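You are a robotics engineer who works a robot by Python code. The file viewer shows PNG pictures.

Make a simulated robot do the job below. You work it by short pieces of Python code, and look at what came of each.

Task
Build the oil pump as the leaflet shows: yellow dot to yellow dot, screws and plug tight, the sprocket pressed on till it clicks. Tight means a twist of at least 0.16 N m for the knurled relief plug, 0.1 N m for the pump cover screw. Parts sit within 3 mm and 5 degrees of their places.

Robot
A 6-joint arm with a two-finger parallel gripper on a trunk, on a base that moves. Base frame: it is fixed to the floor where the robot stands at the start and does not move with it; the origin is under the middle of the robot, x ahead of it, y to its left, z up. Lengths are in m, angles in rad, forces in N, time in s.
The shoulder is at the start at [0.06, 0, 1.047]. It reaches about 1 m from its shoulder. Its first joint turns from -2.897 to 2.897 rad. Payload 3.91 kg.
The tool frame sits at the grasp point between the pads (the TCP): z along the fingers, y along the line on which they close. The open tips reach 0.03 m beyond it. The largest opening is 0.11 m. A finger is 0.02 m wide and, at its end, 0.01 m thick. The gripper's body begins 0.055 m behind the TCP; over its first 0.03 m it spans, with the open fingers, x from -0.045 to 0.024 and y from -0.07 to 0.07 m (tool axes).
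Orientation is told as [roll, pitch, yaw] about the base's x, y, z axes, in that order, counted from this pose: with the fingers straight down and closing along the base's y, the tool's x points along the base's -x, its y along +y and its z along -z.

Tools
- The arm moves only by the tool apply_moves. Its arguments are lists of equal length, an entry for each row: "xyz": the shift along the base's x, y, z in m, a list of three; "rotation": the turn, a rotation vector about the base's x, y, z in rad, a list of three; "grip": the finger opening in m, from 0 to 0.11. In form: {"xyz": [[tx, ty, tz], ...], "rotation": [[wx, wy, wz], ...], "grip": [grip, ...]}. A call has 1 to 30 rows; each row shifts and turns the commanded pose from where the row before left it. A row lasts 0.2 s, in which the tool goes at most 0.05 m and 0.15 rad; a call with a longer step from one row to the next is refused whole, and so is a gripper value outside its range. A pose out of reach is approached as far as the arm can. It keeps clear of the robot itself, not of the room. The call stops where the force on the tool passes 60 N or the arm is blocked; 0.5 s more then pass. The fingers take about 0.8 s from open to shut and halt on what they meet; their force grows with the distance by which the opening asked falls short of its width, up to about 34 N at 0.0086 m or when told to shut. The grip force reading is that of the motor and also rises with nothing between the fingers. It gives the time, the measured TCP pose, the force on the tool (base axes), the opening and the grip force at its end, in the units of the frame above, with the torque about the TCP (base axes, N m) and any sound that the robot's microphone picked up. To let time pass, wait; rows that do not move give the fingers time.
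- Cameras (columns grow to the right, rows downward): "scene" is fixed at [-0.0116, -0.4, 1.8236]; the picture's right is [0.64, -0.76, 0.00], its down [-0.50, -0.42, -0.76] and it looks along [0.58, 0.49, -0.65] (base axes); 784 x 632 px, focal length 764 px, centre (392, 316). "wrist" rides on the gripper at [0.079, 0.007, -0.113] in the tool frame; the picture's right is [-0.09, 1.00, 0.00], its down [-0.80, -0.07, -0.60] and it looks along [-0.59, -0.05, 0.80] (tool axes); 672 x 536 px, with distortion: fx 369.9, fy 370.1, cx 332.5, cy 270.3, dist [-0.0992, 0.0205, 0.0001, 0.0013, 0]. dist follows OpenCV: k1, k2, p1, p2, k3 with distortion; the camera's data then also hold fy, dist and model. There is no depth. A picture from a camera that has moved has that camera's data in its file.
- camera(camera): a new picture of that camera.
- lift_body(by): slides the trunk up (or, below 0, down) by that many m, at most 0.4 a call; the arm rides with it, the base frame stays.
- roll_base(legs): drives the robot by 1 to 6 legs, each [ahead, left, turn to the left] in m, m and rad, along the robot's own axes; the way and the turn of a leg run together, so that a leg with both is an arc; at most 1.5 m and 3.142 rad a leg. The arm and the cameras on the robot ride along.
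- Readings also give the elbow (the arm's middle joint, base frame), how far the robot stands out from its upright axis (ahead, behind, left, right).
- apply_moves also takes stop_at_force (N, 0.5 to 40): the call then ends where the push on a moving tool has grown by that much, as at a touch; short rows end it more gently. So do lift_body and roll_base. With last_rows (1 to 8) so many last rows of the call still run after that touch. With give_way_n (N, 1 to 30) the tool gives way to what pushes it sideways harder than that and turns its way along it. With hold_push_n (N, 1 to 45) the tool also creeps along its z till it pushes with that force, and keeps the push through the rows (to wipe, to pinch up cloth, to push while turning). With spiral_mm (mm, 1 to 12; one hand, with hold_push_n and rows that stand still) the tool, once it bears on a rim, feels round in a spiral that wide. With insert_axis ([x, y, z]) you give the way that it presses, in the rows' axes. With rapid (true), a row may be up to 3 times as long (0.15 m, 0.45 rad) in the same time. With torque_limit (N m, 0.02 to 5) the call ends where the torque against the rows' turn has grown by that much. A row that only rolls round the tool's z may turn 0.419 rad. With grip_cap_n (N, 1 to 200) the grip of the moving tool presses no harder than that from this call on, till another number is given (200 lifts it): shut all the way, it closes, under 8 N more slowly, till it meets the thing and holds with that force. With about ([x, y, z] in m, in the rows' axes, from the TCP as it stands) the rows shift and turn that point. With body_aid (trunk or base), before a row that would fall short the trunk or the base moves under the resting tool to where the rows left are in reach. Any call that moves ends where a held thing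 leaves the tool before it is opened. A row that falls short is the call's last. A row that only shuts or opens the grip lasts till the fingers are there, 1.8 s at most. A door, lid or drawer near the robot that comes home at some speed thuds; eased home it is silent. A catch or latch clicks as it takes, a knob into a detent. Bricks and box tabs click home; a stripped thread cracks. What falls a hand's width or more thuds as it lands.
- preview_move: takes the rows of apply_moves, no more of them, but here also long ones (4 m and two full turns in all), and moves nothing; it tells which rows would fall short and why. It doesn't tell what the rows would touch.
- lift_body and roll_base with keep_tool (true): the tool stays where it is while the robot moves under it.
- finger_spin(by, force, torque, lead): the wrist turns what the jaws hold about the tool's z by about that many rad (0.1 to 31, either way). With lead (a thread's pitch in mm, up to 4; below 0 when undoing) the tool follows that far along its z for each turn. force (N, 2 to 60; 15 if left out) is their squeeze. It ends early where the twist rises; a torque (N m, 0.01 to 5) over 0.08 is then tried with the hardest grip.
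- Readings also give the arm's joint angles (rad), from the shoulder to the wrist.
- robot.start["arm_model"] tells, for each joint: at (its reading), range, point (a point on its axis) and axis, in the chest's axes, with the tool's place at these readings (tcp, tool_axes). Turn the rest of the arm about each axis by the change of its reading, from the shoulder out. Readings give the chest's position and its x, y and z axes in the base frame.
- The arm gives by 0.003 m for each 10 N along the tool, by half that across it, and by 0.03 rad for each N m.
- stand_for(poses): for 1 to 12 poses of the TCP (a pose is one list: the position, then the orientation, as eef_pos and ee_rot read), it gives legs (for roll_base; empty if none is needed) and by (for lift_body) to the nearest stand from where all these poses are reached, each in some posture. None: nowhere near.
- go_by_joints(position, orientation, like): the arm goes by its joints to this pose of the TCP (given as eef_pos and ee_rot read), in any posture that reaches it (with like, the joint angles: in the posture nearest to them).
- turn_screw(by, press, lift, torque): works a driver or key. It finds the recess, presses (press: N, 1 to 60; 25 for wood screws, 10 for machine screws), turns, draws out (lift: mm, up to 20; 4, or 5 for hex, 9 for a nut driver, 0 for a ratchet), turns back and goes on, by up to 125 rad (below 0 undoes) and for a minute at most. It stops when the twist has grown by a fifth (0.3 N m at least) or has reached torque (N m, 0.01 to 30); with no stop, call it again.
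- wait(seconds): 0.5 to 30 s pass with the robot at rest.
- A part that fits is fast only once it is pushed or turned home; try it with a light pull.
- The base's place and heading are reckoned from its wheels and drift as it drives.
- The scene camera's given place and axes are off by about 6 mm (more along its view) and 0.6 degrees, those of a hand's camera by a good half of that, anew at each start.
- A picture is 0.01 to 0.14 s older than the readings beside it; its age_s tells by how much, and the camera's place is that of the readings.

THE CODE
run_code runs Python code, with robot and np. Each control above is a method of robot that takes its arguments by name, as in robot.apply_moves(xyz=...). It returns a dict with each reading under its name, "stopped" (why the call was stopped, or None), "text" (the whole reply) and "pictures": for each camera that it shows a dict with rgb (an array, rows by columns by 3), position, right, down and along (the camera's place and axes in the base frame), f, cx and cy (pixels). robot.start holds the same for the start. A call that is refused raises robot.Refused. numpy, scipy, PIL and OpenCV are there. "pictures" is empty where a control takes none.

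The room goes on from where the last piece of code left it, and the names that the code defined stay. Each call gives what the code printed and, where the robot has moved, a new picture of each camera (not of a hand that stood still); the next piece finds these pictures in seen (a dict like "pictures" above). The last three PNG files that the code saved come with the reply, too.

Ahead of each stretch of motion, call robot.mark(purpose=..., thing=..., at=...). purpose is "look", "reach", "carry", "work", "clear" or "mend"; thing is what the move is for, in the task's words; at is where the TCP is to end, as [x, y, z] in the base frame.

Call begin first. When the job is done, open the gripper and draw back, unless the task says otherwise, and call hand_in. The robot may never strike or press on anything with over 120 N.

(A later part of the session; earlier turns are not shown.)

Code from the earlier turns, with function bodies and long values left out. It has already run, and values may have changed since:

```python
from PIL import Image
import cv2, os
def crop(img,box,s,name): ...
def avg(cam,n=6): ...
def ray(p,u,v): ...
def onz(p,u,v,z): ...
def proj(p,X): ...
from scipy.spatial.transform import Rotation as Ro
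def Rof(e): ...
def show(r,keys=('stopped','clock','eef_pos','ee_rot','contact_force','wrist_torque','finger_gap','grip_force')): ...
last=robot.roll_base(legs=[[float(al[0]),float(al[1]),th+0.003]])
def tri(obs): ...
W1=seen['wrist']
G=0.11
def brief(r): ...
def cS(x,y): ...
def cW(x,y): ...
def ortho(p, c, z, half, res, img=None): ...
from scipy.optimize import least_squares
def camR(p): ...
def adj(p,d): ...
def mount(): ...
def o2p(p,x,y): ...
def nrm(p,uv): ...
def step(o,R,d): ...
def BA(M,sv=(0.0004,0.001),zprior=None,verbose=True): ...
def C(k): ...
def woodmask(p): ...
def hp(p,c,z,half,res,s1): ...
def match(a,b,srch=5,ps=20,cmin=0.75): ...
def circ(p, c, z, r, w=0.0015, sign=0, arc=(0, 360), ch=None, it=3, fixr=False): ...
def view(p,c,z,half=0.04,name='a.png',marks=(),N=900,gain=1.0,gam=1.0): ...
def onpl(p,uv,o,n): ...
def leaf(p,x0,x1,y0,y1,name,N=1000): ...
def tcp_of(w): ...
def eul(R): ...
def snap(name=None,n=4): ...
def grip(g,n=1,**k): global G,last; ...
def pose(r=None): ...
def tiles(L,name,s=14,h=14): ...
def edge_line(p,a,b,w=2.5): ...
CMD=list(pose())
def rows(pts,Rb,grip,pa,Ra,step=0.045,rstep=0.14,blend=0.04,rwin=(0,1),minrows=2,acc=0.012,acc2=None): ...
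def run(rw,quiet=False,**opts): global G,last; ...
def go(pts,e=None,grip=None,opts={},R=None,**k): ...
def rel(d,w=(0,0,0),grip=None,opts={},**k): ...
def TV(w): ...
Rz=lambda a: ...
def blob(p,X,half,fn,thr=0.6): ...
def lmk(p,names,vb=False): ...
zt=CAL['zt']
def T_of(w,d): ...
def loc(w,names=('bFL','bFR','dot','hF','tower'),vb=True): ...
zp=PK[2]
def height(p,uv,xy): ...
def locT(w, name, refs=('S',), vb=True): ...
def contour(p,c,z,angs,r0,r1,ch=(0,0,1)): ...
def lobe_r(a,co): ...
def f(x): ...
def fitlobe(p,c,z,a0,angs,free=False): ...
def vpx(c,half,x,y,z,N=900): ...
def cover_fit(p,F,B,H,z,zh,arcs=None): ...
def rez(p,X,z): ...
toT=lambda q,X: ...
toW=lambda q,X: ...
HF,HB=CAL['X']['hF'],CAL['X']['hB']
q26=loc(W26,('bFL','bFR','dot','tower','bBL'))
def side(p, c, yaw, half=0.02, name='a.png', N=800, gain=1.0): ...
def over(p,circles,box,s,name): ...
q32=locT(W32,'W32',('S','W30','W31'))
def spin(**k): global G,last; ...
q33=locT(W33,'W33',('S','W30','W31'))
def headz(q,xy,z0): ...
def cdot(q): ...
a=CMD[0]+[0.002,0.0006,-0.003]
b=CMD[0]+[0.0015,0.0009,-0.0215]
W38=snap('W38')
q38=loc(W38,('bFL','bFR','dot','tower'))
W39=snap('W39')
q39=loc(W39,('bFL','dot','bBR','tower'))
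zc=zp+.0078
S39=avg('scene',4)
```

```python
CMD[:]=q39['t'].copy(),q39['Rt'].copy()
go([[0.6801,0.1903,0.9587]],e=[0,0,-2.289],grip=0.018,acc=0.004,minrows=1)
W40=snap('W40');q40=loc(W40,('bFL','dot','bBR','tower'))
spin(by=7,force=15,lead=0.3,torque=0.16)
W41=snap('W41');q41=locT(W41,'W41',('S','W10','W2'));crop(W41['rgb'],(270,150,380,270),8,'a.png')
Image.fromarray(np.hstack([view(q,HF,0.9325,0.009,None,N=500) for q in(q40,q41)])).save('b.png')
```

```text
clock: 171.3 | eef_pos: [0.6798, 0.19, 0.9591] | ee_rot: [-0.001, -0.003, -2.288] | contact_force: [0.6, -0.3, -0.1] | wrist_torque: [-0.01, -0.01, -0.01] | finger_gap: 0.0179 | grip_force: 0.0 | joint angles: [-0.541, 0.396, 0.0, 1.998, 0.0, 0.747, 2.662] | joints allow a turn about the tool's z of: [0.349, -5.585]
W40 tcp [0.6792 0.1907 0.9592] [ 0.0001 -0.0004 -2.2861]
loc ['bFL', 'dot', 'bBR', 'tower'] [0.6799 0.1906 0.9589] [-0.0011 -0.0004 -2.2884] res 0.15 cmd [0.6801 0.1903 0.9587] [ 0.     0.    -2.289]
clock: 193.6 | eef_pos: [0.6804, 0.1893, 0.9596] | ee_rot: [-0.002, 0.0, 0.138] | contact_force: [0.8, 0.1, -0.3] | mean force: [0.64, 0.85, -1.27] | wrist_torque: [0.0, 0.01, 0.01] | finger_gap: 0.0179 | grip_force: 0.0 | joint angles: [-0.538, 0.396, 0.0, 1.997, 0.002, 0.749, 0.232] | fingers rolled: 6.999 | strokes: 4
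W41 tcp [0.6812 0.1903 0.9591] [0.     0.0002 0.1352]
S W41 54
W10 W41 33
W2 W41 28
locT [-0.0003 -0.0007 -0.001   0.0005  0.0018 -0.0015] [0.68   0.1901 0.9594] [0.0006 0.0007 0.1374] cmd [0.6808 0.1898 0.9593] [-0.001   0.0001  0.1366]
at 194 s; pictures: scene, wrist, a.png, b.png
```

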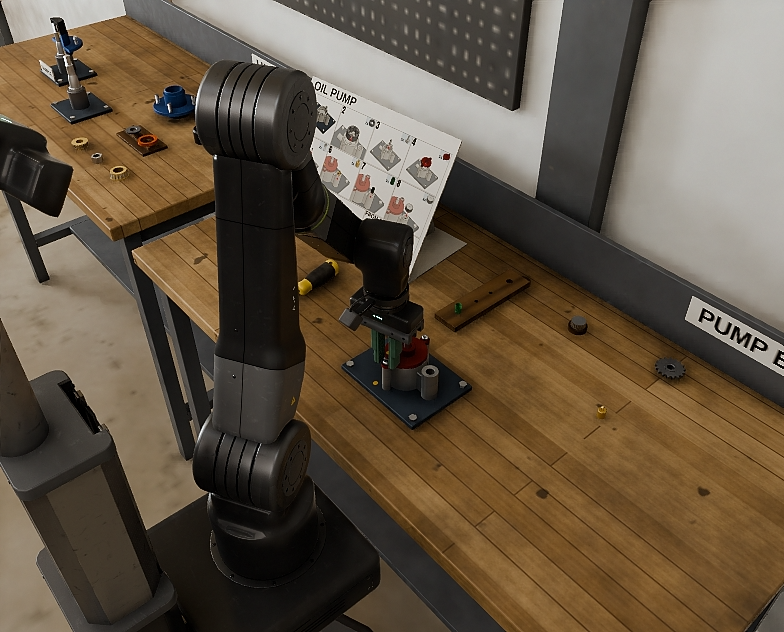

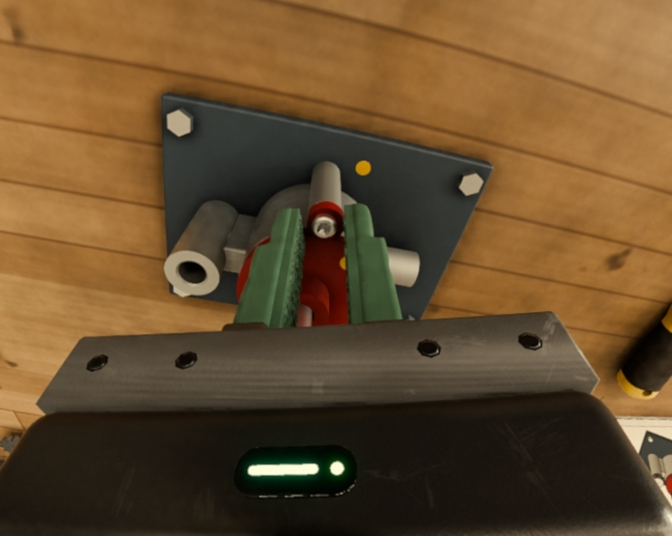

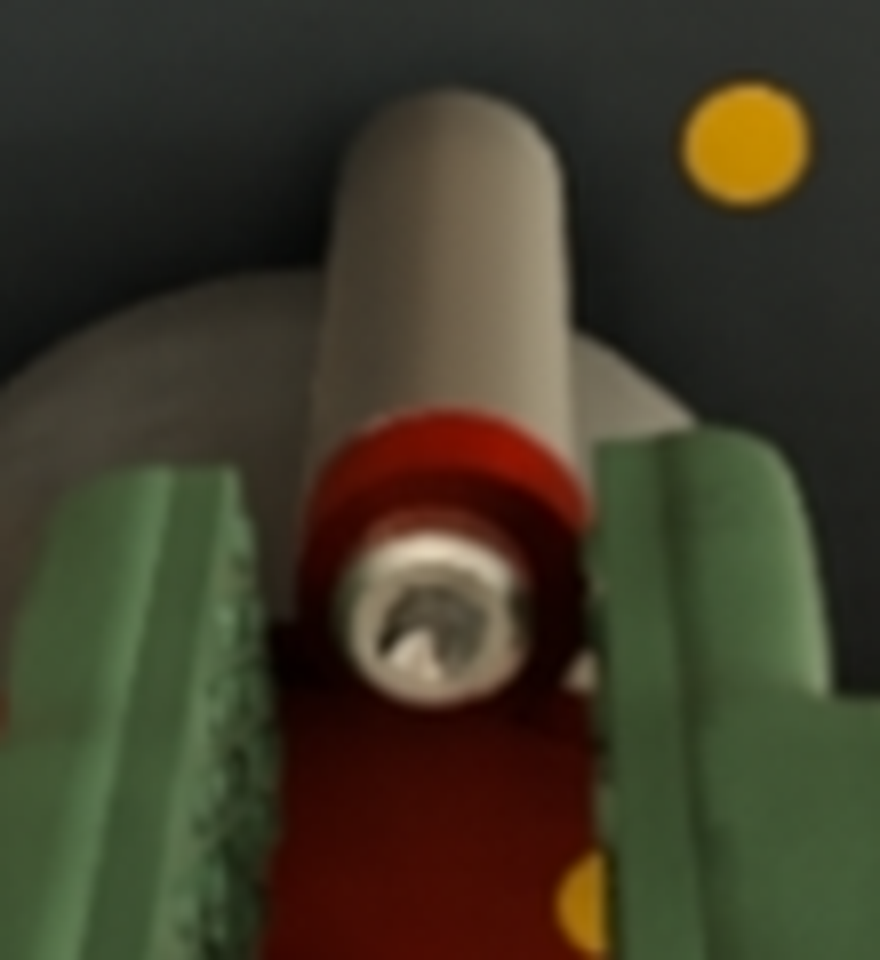

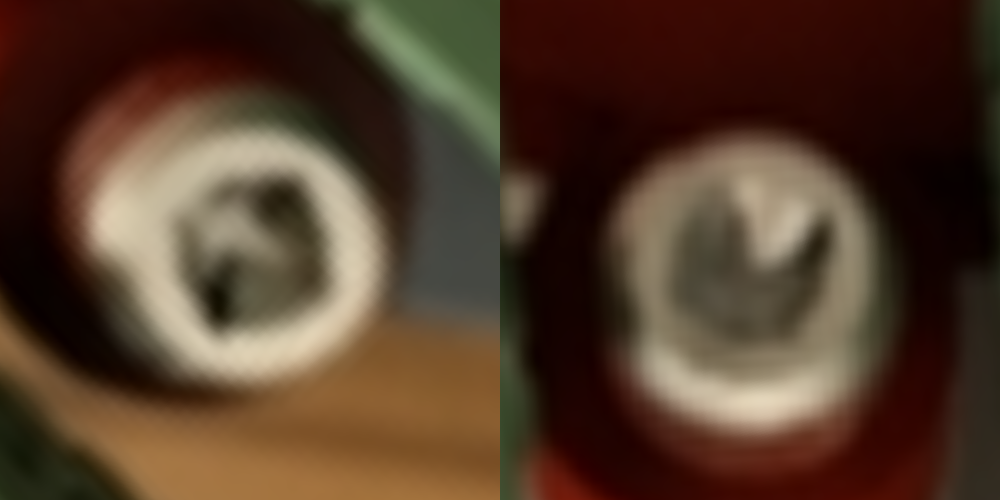

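```python
q41=loc(W41,('bFL','bFR','dot','tower'));print(height(q41,(270+437/8,150+632/8),HF))
CMD[:]=q41['t'].copy(),q41['Rt'].copy()
go([[0.6801,0.1903,0.9582]],grip=0.018,acc=0.004,minrows=1)
grip(0.0,2)
W42=snap('W42');q42=loc(W42,('bFL','bFR','dot','tower'))
def twist(a,per=0.05,dz=0,still=0,**o):
    n=int(np.ceil(abs(a)/per))
    return run(dict(xyz=[[0,0,dz/n]]*n+[[0,0,0]]*still,rotation=[[0,0,-a/n]]*n+[[0,0,0]]*still,grip=[G]*(n+still)),**o)
twist(0.6,0.06,still=2,torque_limit=0.2)
W43=snap('W43');q43=loc(W43,('bFL','bFR','dot','tower'))
Image.fromarray(np.hstack([view(q,HF,0.9318,0.009,None,N=500,gam=.7) for q in(q42,q43)])).save('b.png')
```

```text
loc ['bFL', 'bFR', 'dot', 'tower'] [0.68   0.1903 0.9595] [-0.0002  0.0004  0.1362] res 0.05 cmd [0.6808 0.1898 0.9593] [-0.001   0.0001  0.1366]
[0.68   0.1907 0.9317]
clock: 194.0 | eef_pos: [0.6813, 0.1898, 0.9583] | ee_rot: [-0.002, 0.001, 0.138] | contact_force: [-0.7, 0.0, 0.7] | wrist_torque: [-0.03, -0.02, -0.02] | finger_gap: 0.018 | grip_force: 0.4 | joint angles: [-0.539, 0.398, 0.0, 1.997, 0.0, 0.747, 0.232] | joints allow a turn about the tool's z of: [2.793, -3.142]
clock: 194.7 | eef_pos: [0.6815, 0.19, 0.9584] | ee_rot: [-0.003, 0.001, 0.138] | contact_force: [-0.4, 0.1, 3.7] | mean force: [-1.0, -0.3, 3.99] | wrist_torque: [-0.02, 0.08, -0.03] | finger_gap: 0.0094 | grip_force: 34.0 | joint angles: [-0.539, 0.4, 0.0, 1.995, -0.002, 0.75, 0.234] | joints allow a turn about the tool's z of: [2.793, -3.142]
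W42 tcp [0.6808 0.1919 0.9589] [-0.001   0.0026  0.1377]
loc ['bFL', 'bFR', 'dot', 'tower'] [0.6804 0.1905 0.9589] [-0.0011  0.0026  0.1377] res 0.04 cmd [0.6801 0.1903 0.9582] [-0.0002  0.0004  0.1362]
clock: 198.4 | eef_pos: [0.6814, 0.1894, 0.9583] | ee_rot: [0.001, 0.003, -0.462] | contact_force: [0.9, -3.0, 3.4] | mean force: [2.17, -1.38, 3.77] | wrist_torque: [-0.09, -0.1, 0.04] | finger_gap: 0.0094 | grip_force: 34.3 | joint angles: [-0.536, 0.398, 0.0, 1.995, 0.003, 0.749, 0.829] | joints allow a turn about the tool's z of: [2.094, -3.84]
W43 tcp [0.6818 0.1898 0.9598] [ 0.0017  0.0028 -0.4634]
loc ['bFL', 'bFR', 'dot', 'tower'] [0.6803 0.1901 0.9588] [ 0.0023  0.0028 -0.4639] res 0.3 cmd [0.6801 0.1903 0.9582] [-0.0002  0.0004 -0.4638]
at 198 s; pictures: scene, wrist, b.png
```

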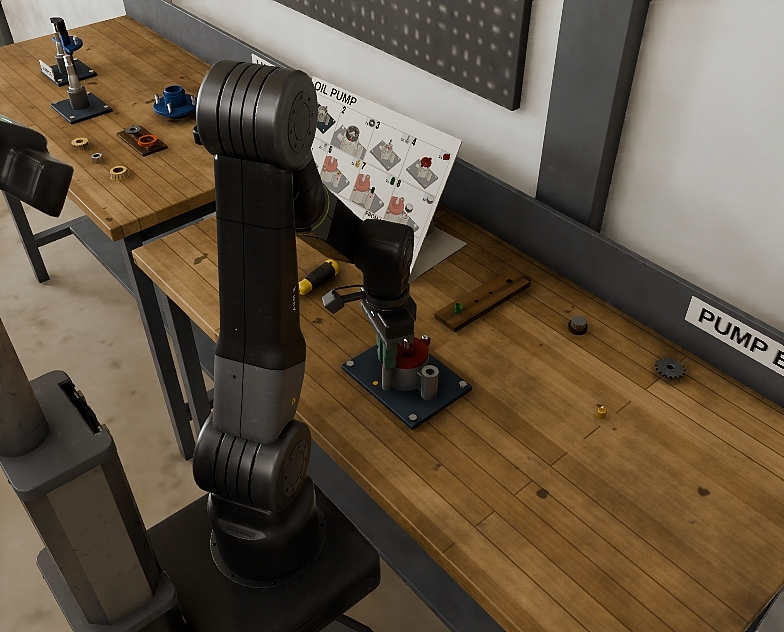

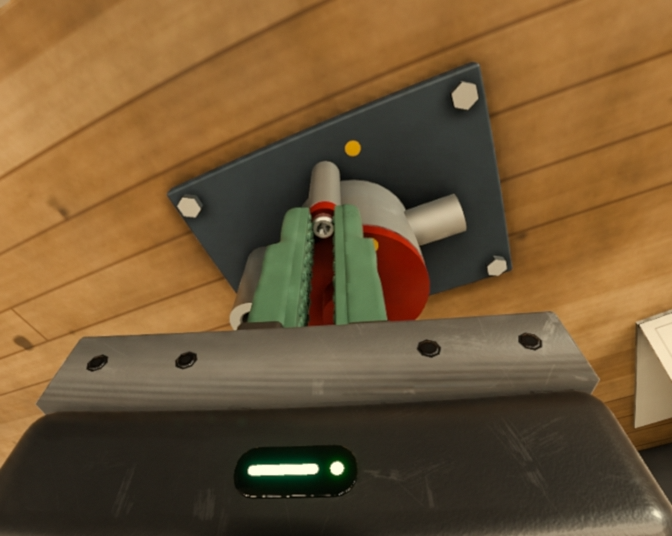

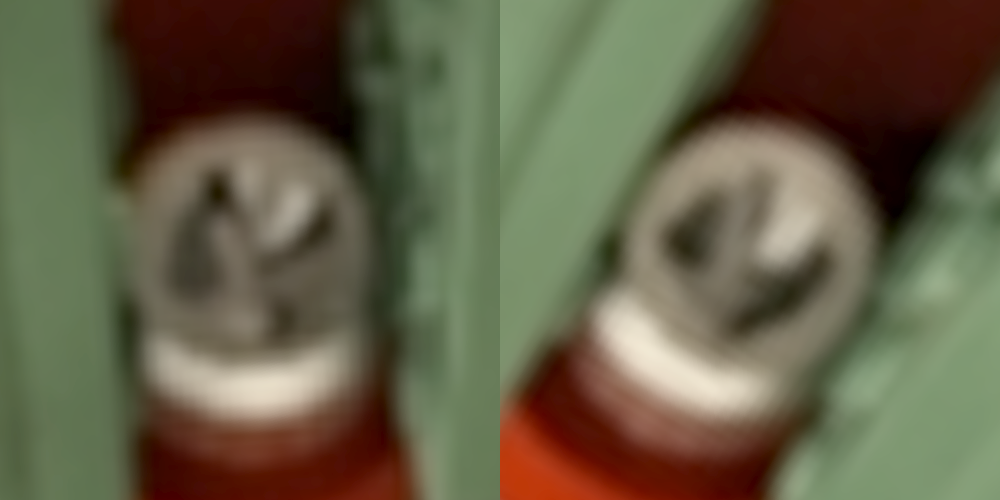

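```python
twist(0.7,0.07,still=2,torque_limit=0.2)
W44=snap('W44');q44=loc(W44,('bFL','bFR','dot','bBL'))
Image.fromarray(np.hstack([view(q,HF,0.9318,0.009,None,N=400,gam=.7) for q in(q42,q43,q44)])).save('b.png')
def headtiles(L,name):
    Image.fromarray(np.hstack([np.array(Image.fromarray((255*(w['rgb']/255.)**.7).astype(np.uint8)).crop((306,208,342,246)).resize((396,418),Image.BICUBIC)) for w in L])).save(name)
headtiles([W42,W43,W44],'a.png')
```

```text
clock: 202.5 | eef_pos: [0.6808, 0.1896, 0.9584] | ee_rot: [0.001, 0.007, -1.162] | contact_force: [-2.6, 0.6, 2.4] | mean force: [-2.54, 0.9, 0.58] | wrist_torque: [0.03, 0.06, 0.06] | finger_gap: 0.0095 | grip_force: 33.7 | joint angles: [-0.534, 0.398, 0.0, 1.995, 0.01, 0.749, 1.522] | joints allow a turn about the tool's z of: [1.396, -4.538]
W44 tcp [0.6803 0.1898 0.9601] [ 0.0006  0.0071 -1.1624]
loc ['bFL', 'bFR', 'dot', 'bBL'] [0.68   0.1906 0.9592] [ 0.0008  0.0075 -1.1628] res 0.03 cmd [0.6801 0.1903 0.9582] [-0.0002  0.0004 -1.1638]
at 203 s; pictures: scene, wrist, b.png, a.png
```

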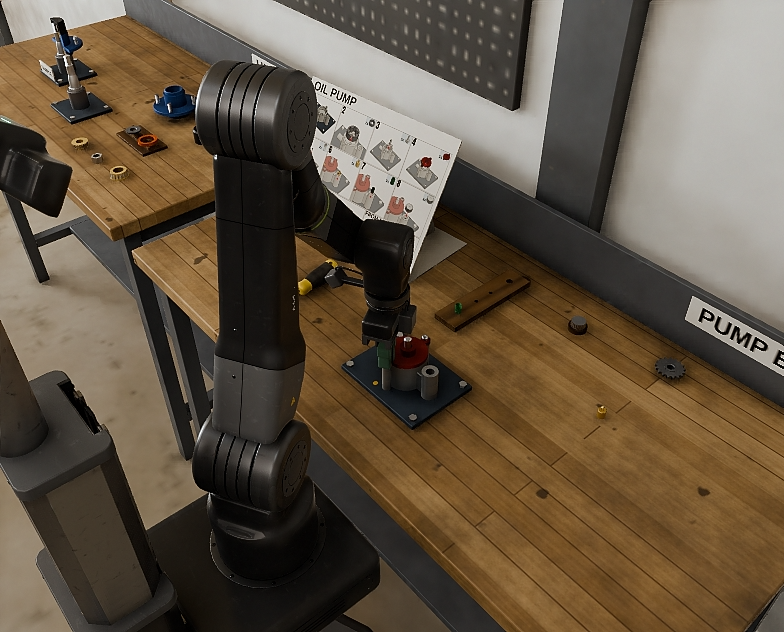

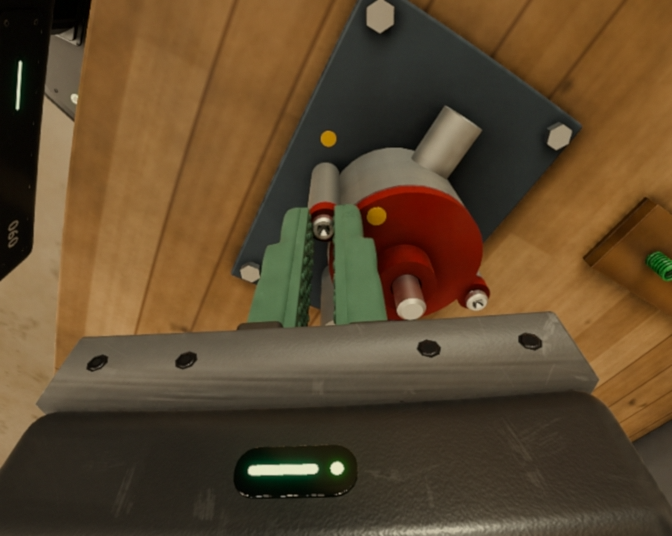

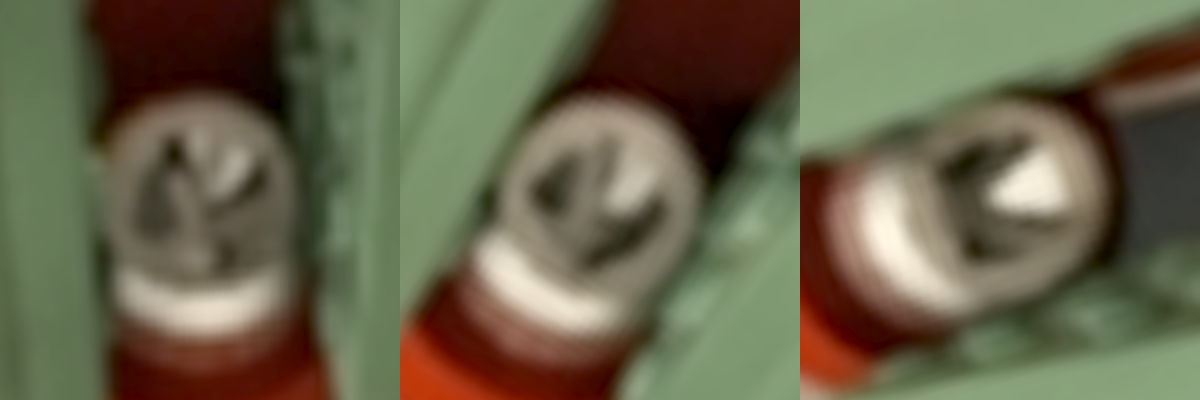

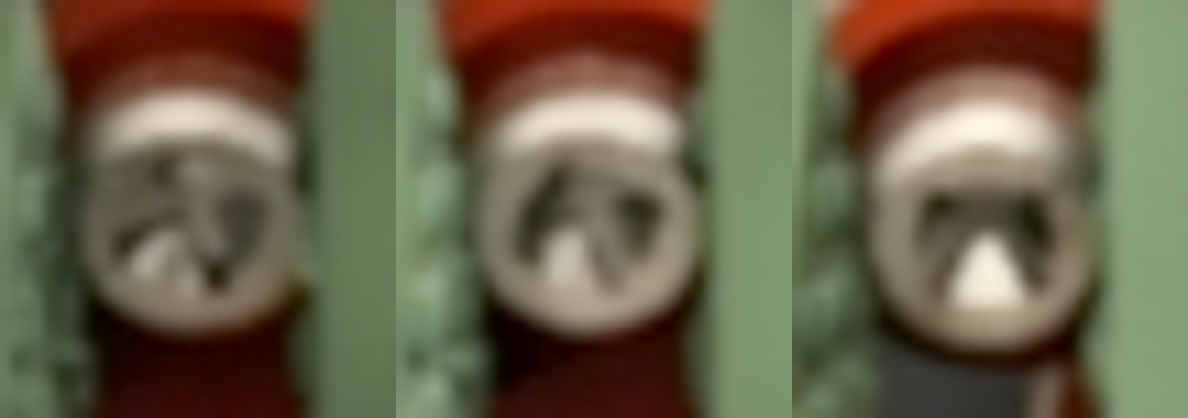

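```python
def feel(n=6):
    global last
    T_=[];F_=[]
    for i in range(n):
        last=robot.wait(seconds=0.5);T_.append(last['wrist_torque']);F_.append(last.get('mean force',last['contact_force']))
    print('Tz',np.array(T_)[:,2],'T',np.mean(T_,0),'F',np.mean(F_,0));return np.mean(F_,0),np.mean(T_,0)
feel(5)
Sc=C('S')
view(Sc,(0.775,0.505),zt+.016,0.12,'a.png',N=1000)
view(q41,(0.775,0.505),zt+.016,0.12,'b.png',N=1000)
print(onz(Sc,180+480/6,215+620/6,zt+.002),onz(Sc,180+480/6,215+620/6,zt+.016),onz(Sc,180+712/6,215+460/6,zt+.016),onz(Sc,180+930/6,215+305/6,zt+.016))
print(tri([(Sc,260,318.3),(C(W1),325,301)]))
```

```text
Tz [0.09 0.02 0.02 0.03 0.01] T [0.02  0.09  0.034] F [-2.966  0.602  1.046]
[0.6658 0.4985 0.8606] [0.656  0.4854 0.8746] [0.759  0.4868 0.8746] [0.8657 0.49   0.8746]
(array([0.6641, 0.4954, 0.8646]), [array([ 0.2, -0.4]), array([-0.1, -0.5])])
at 205 s; pictures: scene, wrist, a.png, b.png
```

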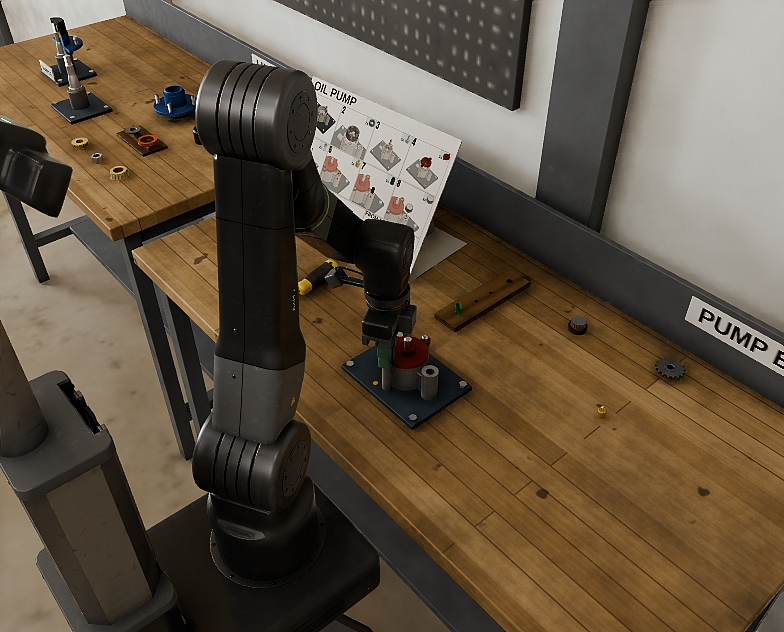

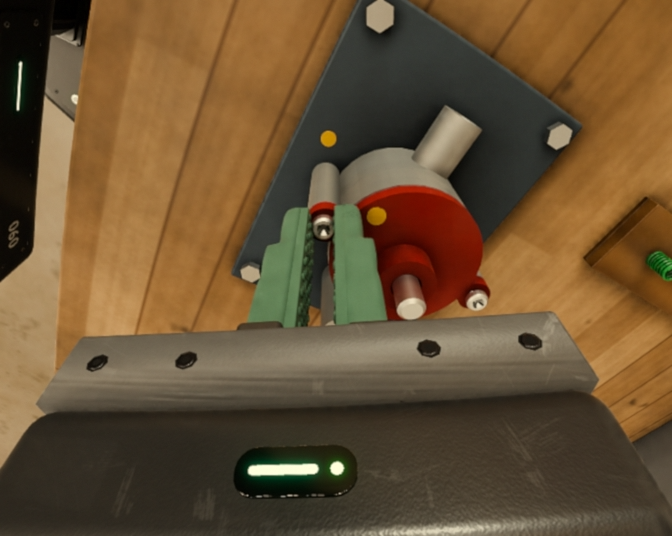

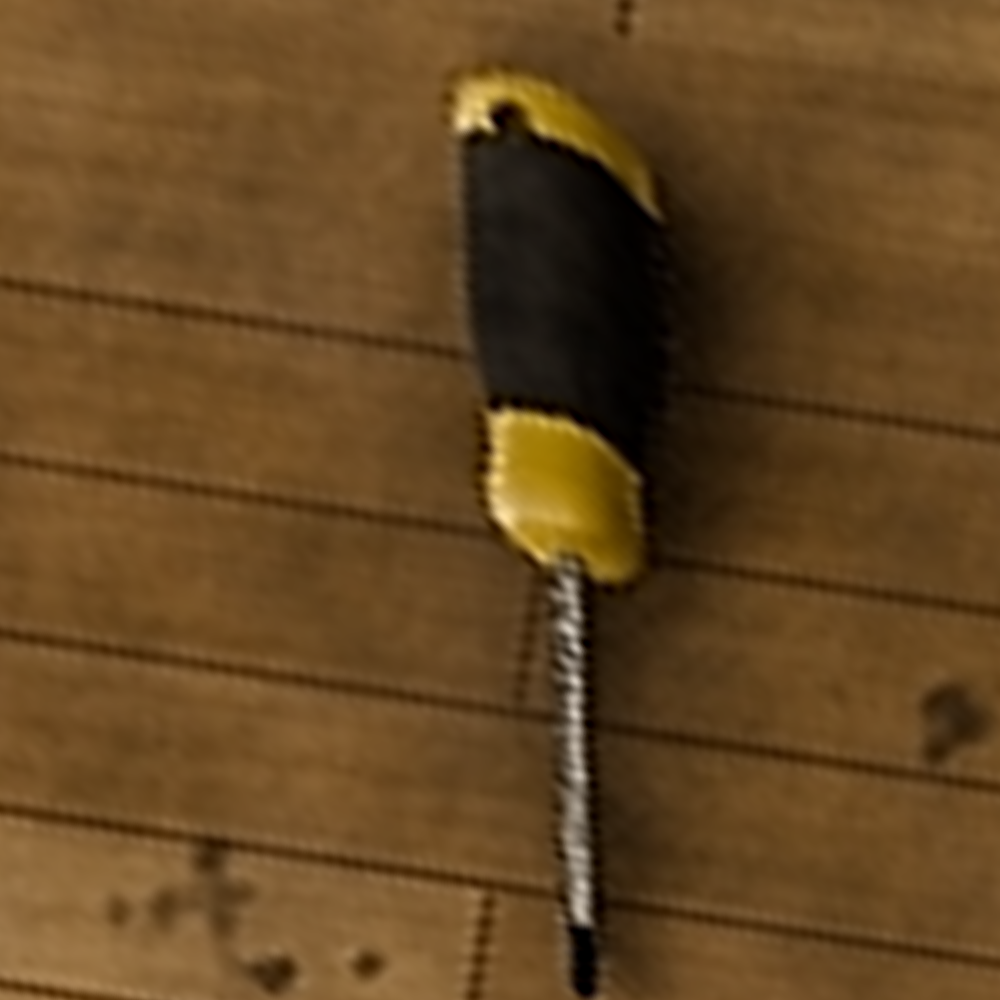

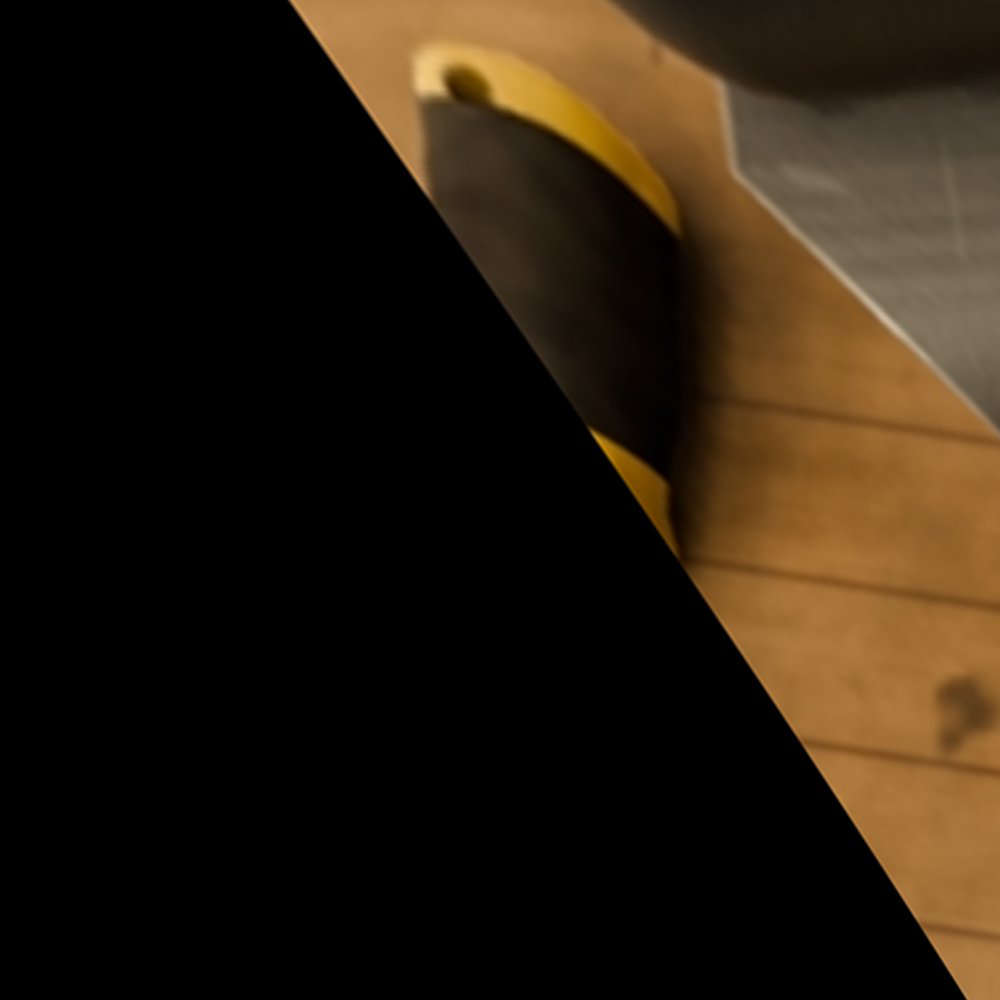

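```python
robot.mark(purpose='clear',thing='pump cover screw',at=(CMD[0]+[0,0,.04]).tolist())
grip(0.02,1)
W45=snap('W45');q45=loc(W45,('bFL','bFR','dot','bBL'))
tg=np.r_[HB[:2],0.9625]
robot.mark(purpose='reach',thing='pump cover screw',at=tg.tolist())
go([CMD[0]+[0,0,0.05],tg+[0,0,0.046],tg],e=[0,0,-0.16],blend=0.028,acc=0.008,acc2=0.005)
W46=snap('W46');q46=locT(W46,'W46',('S','W30','W31'))
d=np.r_[HB[:2],0.9597]-q46['t'];print(d)
rel(d,acc=0.004,minrows=1)
W47=snap('W47');q47=locT(W47,'W47',('S','W30','W31'))
robot.mark(purpose='work',thing='pump cover screw',at=[HB[0],HB[1],0.9587])
spin(by=19.8,force=34,lead=0.3)
W48=snap('W48');q48=locT(W48,'W48',('S','W30','W31','W10'));crop(W48['rgb'],(270,150,380,270),8,'a.png')
```

```text
clock: 205.8 | eef_pos: [0.6815, 0.19, 0.9584] | ee_rot: [0.0, 0.008, -1.163] | contact_force: [-0.2, -0.2, 0.8] | mean force: [-1.59, -0.43, 1.13] | wrist_torque: [0.01, -0.02, -0.02] | finger_gap: 0.0199 | grip_force: 0.0 | joint angles: [-0.536, 0.398, 0.0, 1.993, 0.01, 0.749, 1.525] | joints allow a turn about the tool's z of: [1.396, -4.538]
W45 tcp [0.6811 0.191  0.9587] [-0.0007  0.0072 -1.166 ]
loc ['bFL', 'dot', 'bBL'] [0.6808 0.191  0.9591] [-0.0008  0.0072 -1.1652] res 0.03 cmd [0.6801 0.1903 0.9582] [-0.0002  0.0004 -1.1638]
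clock: 209.3 | eef_pos: [0.7684, 0.1775, 0.9626] | ee_rot: [-0.001, 0.004, -0.161] | contact_force: [0.0, 0.5, 0.4] | wrist_torque: [0.01, -0.03, -0.01] | finger_gap: 0.0199 | grip_force: 0.1 | joint angles: [-0.433, 0.534, 0.0, 1.754, 0.0, 0.857, 0.426] | joints allow a turn about the tool's z of: [2.443, -3.316]
W46 tcp [0.7686 0.1782 0.9615] [-0.0021  0.0032 -0.161 ]
S W46 50
W30 W46 54
W31 W46 54
locT [-0.0008 -0.0005 -0.0016  0.0001  0.0005  0.0005] [0.7672 0.1778 0.9625] [-0.0013  0.0032 -0.1611] cmd [0.7661 0.1771 0.9625] [ 0.    0.   -0.16]
[-0.0011 -0.0007 -0.0028]
clock: 210.0 | eef_pos: [0.7661, 0.1774, 0.9583] | ee_rot: [-0.002, 0.002, -0.161] | contact_force: [-0.3, 0.1, -0.2] | wrist_torque: [0.0, 0.0, -0.03] | finger_gap: 0.0199 | grip_force: 0.1 | joint angles: [-0.431, 0.538, 0.0, 1.761, 0.0, 0.845, 0.426] | joints allow a turn about the tool's z of: [2.443, -3.316]
W47 tcp [0.7658 0.1765 0.9597] [-0.002   0.0036 -0.1619]
S W47 53
W30 W47 60
W31 W47 58
locT [ 0.0002 -0.0006  0.0005 -0.0004  0.0008  0.0007] [0.7657 0.1768 0.959 ] [-0.001   0.0031 -0.162 ] cmd [0.7651 0.1764 0.9597] [ 0.    0.   -0.16]
clock: 270.3 | eef_pos: [0.7661, 0.1775, 0.9587] | ee_rot: [0.0, 0.015, -0.766] | contact_force: [-0.1, -0.2, -0.2] | mean force: [0.15, 0.15, -0.59] | wrist_torque: [0.02, 0.03, -0.02] | finger_gap: 0.0175 | grip_force: 0.1 | joint angles: [-0.426, 0.539, 0.0, 1.754, 0.017, 0.855, 1.012] | fingers rolled: 19.46 | strokes: 13
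W48 tcp [0.7663 0.1766 0.9594] [-0.0001  0.0147 -0.7676]
S W48 24
W30 W48 13
W31 W48 11
W10 W48 8
locT [ 0.0003 -0.0005 -0.0003  0.0003 -0.0001 -0.0003] [0.766  0.1773 0.9594] [-0.0004  0.015  -0.7674] cmd [0.7662 0.177  0.9591] [-0.0001  0.0149 -0.7668]
at 270 s; pictures: scene, wrist, a.png
```

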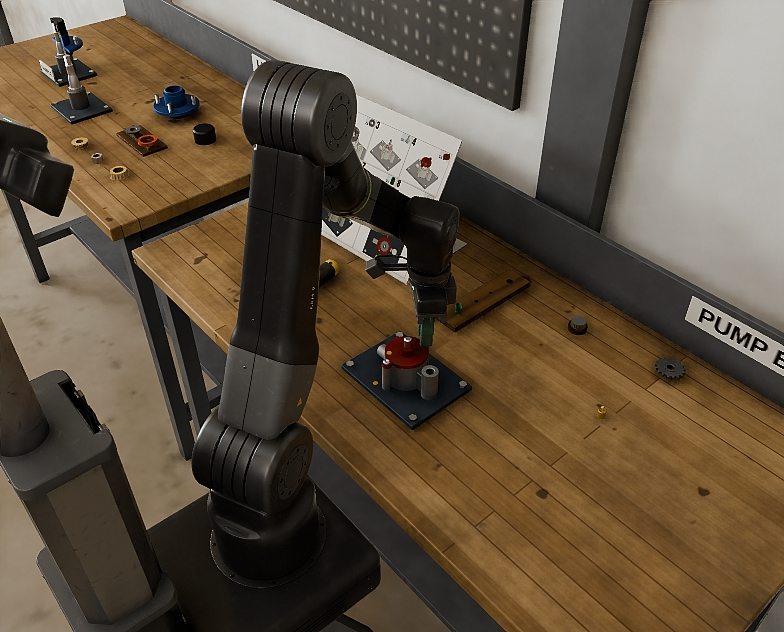

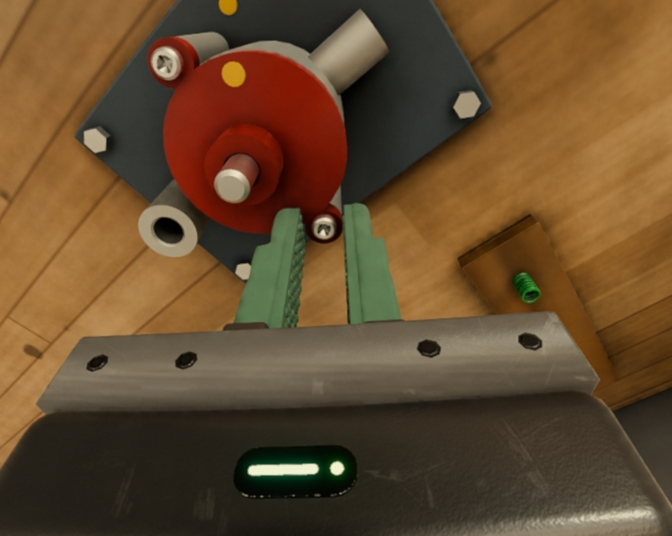

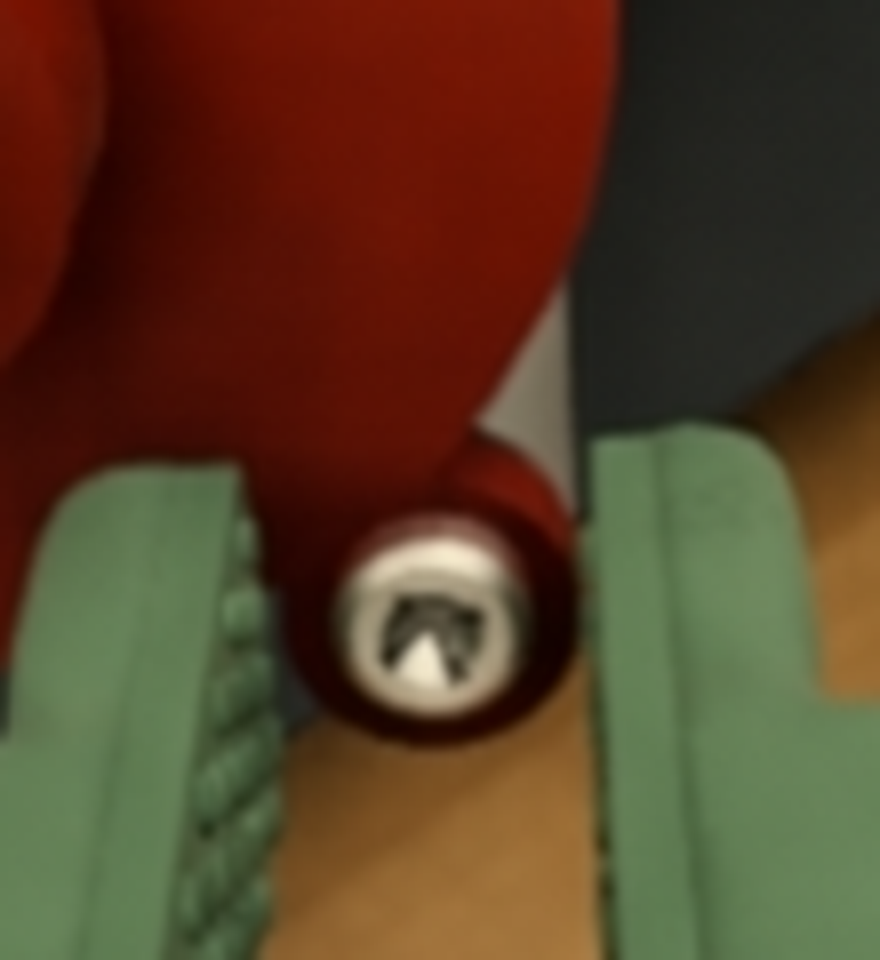

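```python
q48=loc(W48,('bFR','bBL','tower'))
print(height(q48,(270+434/8,150+640/8),HB),height(q48,(166.5,64),HF))
Image.fromarray(np.hstack([view(q48,HF,0.9317,0.009,None,N=450,gam=.8),view(q48,HB,0.9317,0.009,None,N=450,gam=.8),view(q45,HF,0.9317,0.009,None,N=450,gam=.8)])).save('b.png')
AM=robot.start['arm_model'];at=np.array(AM['at']);AP=np.array(AM['point']);AX=np.array(AM['axis']);RG=np.array(AM['range']);J=[0,1,3,4,5,6]
def FK(q,full=False):
    Cc=np.array(last['chest axes']).T;cp=np.array(last['chest position'])
    R=np.eye(3);t=np.zeros(3);pts=[]
    for i,a in zip(J,q):
        pts.append(cp+Cc@(R@AP[i]+t))
        Ri=cv2.Rodrigues(AX[i]/np.linalg.norm(AX[i])*(a-at[i]))[0];t=t+R@(AP[i]-Ri@AP[i]);R=R@Ri
    p=cp+Cc@(R@np.array(AM['tcp'])+t);Rt=Cc@R@np.array(AM['tool_axes']).T
    return (p,Rt,np.array(pts)) if full else (p,Rt)
def IK(p,R,q0):
    def f(q):
        a,A=FK(q);return np.r_[a-p,0.2*Ro.from_matrix(A@R.T).as_rotvec()]
    s=least_squares(f,q0,method='lm');return s.x,np.linalg.norm(s.fun)
qn=lambda:np.array(last['joint angles'])[J]
print(FK(qn())[0],eul(FK(qn())[1]))
def drvpose(alpha,psi,tipw,Lg=0.15,dz=0.02,sgn=1):
    # driver points along (sgn*sin a,0,cos a) in tool axes; psi: heading of the horizontal part of the fingers
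    d=np.array([sgn*np.sin(alpha),0,np.cos(alpha)]);h=np.array([np.cos(psi),np.sin(psi),0])
    z=h*np.sin(alpha)+np.array([0,0,-np.cos(alpha)]);x=sgn*(-h*np.cos(alpha)+np.array([0,0,-np.sin(alpha)]));R=np.stack([x,np.cross(z,x),z],1)
    return tipw-R@(np.array([0,0,dz])+Lg*d),R
for al in (55,):
  for nm,Hh in(('F',HF),('B',HB)):
    for st,dirn in((180,1),(180,-1)):
        q=qn();q[3:]=[0,1.5,0.4];print(al,nm,dirn)
        for k in range(0,181,20):
            p,R=drvpose(np.radians(al),np.radians(st+dirn*k),np.r_[Hh[:2],0.929])
            if k==0: q=np.array([-0.45,0.5,0.8,0,2.6,3.4])
            q,e=IK(p,R,q);print(st+dirn*k,np.round(q,2),round(e,4),'OK' if np.all((q[:5]>RG[J,0][:5])&(q[:5]<RG[J,1][:5])) else '')
```

```text
loc ['bFR', 'bBL', 'tower'] [0.7659 0.1772 0.9596] [-0.0002  0.015  -0.7673] res 0.03 cmd [0.7662 0.177  0.9591] [-0.0001  0.0149 -0.7668]
[0.7662 0.1772 0.9318] [0.68   0.1903 0.9297]
[0.7673 0.1759 0.9587] [ 0.001   0.0159 -0.7647]
55 F 1
180 [-0.41  0.63  1.38  0.22  2.06  3.39] 0.0 
200 [-0.53  0.64  1.41  0.02  2.05  3.16] 0.0 
220 [-0.66  0.62  1.49 -0.18  1.98  2.95] 0.0 OK
240 [-0.78  0.57  1.61 -0.37  1.86  2.77] 0.0 OK
260 [-0.89  0.49  1.76 -0.54  1.71  2.63] 0.0 OK
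280 [-0.98  0.4   1.93 -0.72  1.53  2.52] 0.0 OK
300 [-1.04  0.29  2.11 -0.91  1.34  2.43] 0.0 OK
320 [-1.03  0.16  2.29 -1.15  1.11  2.35] 0.0 OK
340 [-0.86  0.02  2.44 -1.51  0.79  2.26] 0.0 OK
360 [-0.18 -0.17  2.3  -3.52 -0.05  3.53] 0.0019 
55 F -1
180 [-0.41  0.63  1.38  0.22  2.06  3.39] 0.0 
160 [-0.28  0.6   1.4   0.41  2.01  3.61] 0.0 
140 [-0.16  0.54  1.47  0.58  1.9   3.8 ] 0.0 OK
120 [-0.05  0.46  1.57  0.73  1.76  3.96] 0.0 OK
100 [0.05 0.36 1.7  0.86 1.57 4.1 ] 0.0 OK
80 [0.11 0.24 1.84 0.98 1.36 4.23] 0.0 OK
60 [0.12 0.1  1.98 1.1  1.1  4.39] 0.0 OK
40 [ 0.01 -0.06  2.11  1.17  0.75  4.63] 0.0 OK
20 [-0.51 -0.17  2.29  0.43  0.06  5.85] 0.0038 OK
0 [-0.18 -0.17  2.3   2.76 -0.05  3.53] 0.0019 OK
55 B 1
180 [-0.35  0.8   1.09  0.19  2.19  3.36] 0.0 
200 [-0.46  0.8   1.14 -0.06  2.16  3.08] 0.0 
220 [-0.57  0.77  1.24 -0.28  2.06  2.83] 0.0 
240 [-0.66  0.71  1.39 -0.47  1.89  2.64] 0.0 OK
260 [-0.74  0.62  1.56 -0.65  1.7   2.5 ] 0.0 OK
280 [-0.81  0.52  1.76 -0.83  1.48  2.39] 0.0 OK
300 [-0.82  0.41  1.96 -1.04  1.23  2.31] 0.0 OK
320 [-0.76  0.29  2.14 -1.32  0.95  2.26] 0.0 OK
340 [-0.55  0.17  2.28 -1.77  0.59  2.28] 0.0 OK
360 [-0.15  0.06  2.1  -3.73 -0.01  3.72] 0.004 
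55 B -1
180 [-0.35  0.8   1.09  0.19  2.19  3.36] 0.0 
160 [-0.24  0.77  1.11  0.41  2.14  3.63] 0.0 
140 [-0.14  0.71  1.18  0.59  2.01  3.85] 0.0 
120 [-0.04  0.63  1.3   0.74  1.84  4.02] 0.0 OK
100 [0.04 0.53 1.45 0.87 1.62 4.17] 0.0 OK
80 [0.08 0.41 1.62 0.98 1.37 4.29] 0.0 OK
60 [0.08 0.28 1.78 1.1  1.09 4.43] 0.0 OK
40 [0.   0.16 1.91 1.19 0.74 4.61] 0.0 OK
20 [-0.22  0.06  2.02  1.11  0.27  5.02] 0.0 OK
0 [-0.15  0.06  2.1   2.56 -0.01  3.72] 0.004 OK
at 270 s; pictures: b.png
```

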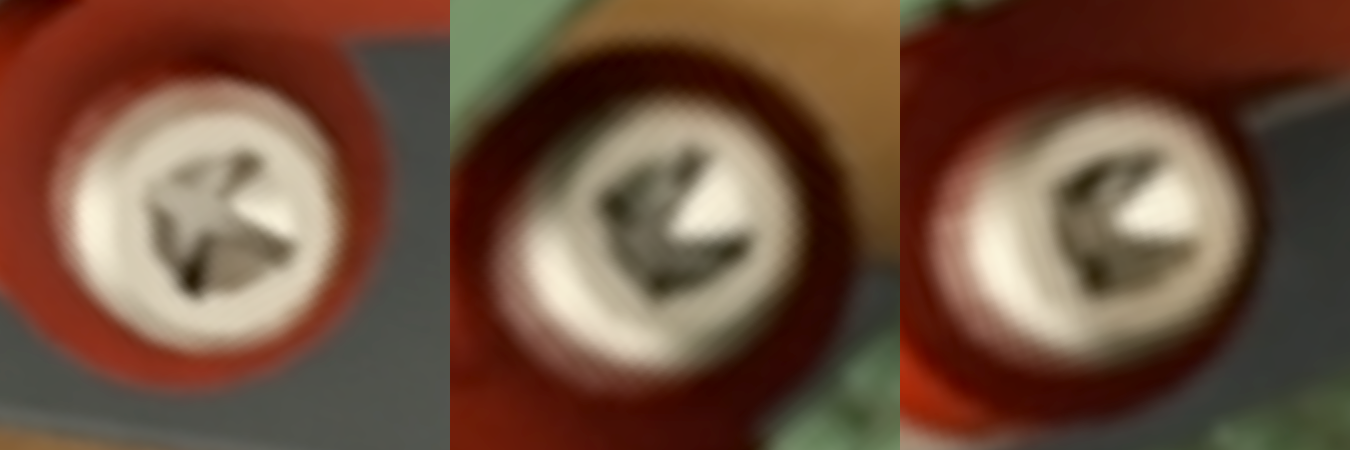

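```python
CMD[:]=q48['t'].copy(),q48['Rt'].copy()
tg=np.array([0.732,0.492,0.99])
robot.mark(purpose='reach',thing='screwdriver',at=tg.tolist())
go([CMD[0]+[0,0,0.045],tg],e=[0,0,0],grip=lambda f:0.018 if f<0.12 else 0.06,blend=0.03,rwin=(0.05,1))
W49=snap('W49',6);q49=locT(W49,'W49',('S','W2','W19'))
view(q49,(0.77,0.492),zt+.014,0.115,'a.png',N=1150)
crop(W49['rgb'],(280,0,350,70),12,'b.png')
```

```text
clock: 273.8 | eef_pos: [0.7312, 0.4922, 0.99] | ee_rot: [0.001, -0.007, 0.001] | contact_force: [0.1, -0.2, 0.8] | wrist_torque: [0.02, 0.0, -0.04] | finger_gap: 0.0601 | grip_force: 0.1 | joint angles: [-1.049, 0.67, 0.0, 1.41, -0.007, 1.054, 0.885] | joints allow a turn about the tool's z of: [2.094, -3.84]
W49 tcp [0.7328 0.4921 0.9896] [-0.0007 -0.007   0.0012]
S W49 79
W2 W49 18
W19 W49 19
locT [-0.0002 -0.0009 -0.0009  0.0002  0.0006  0.0014] [0.7316 0.4921 0.9898] [ 0.0006 -0.007   0.0004] cmd [0.732 0.492 0.99 ] [ 0.  0. -0.]
at 274 s; pictures: scene, wrist, a.png, b.png
```

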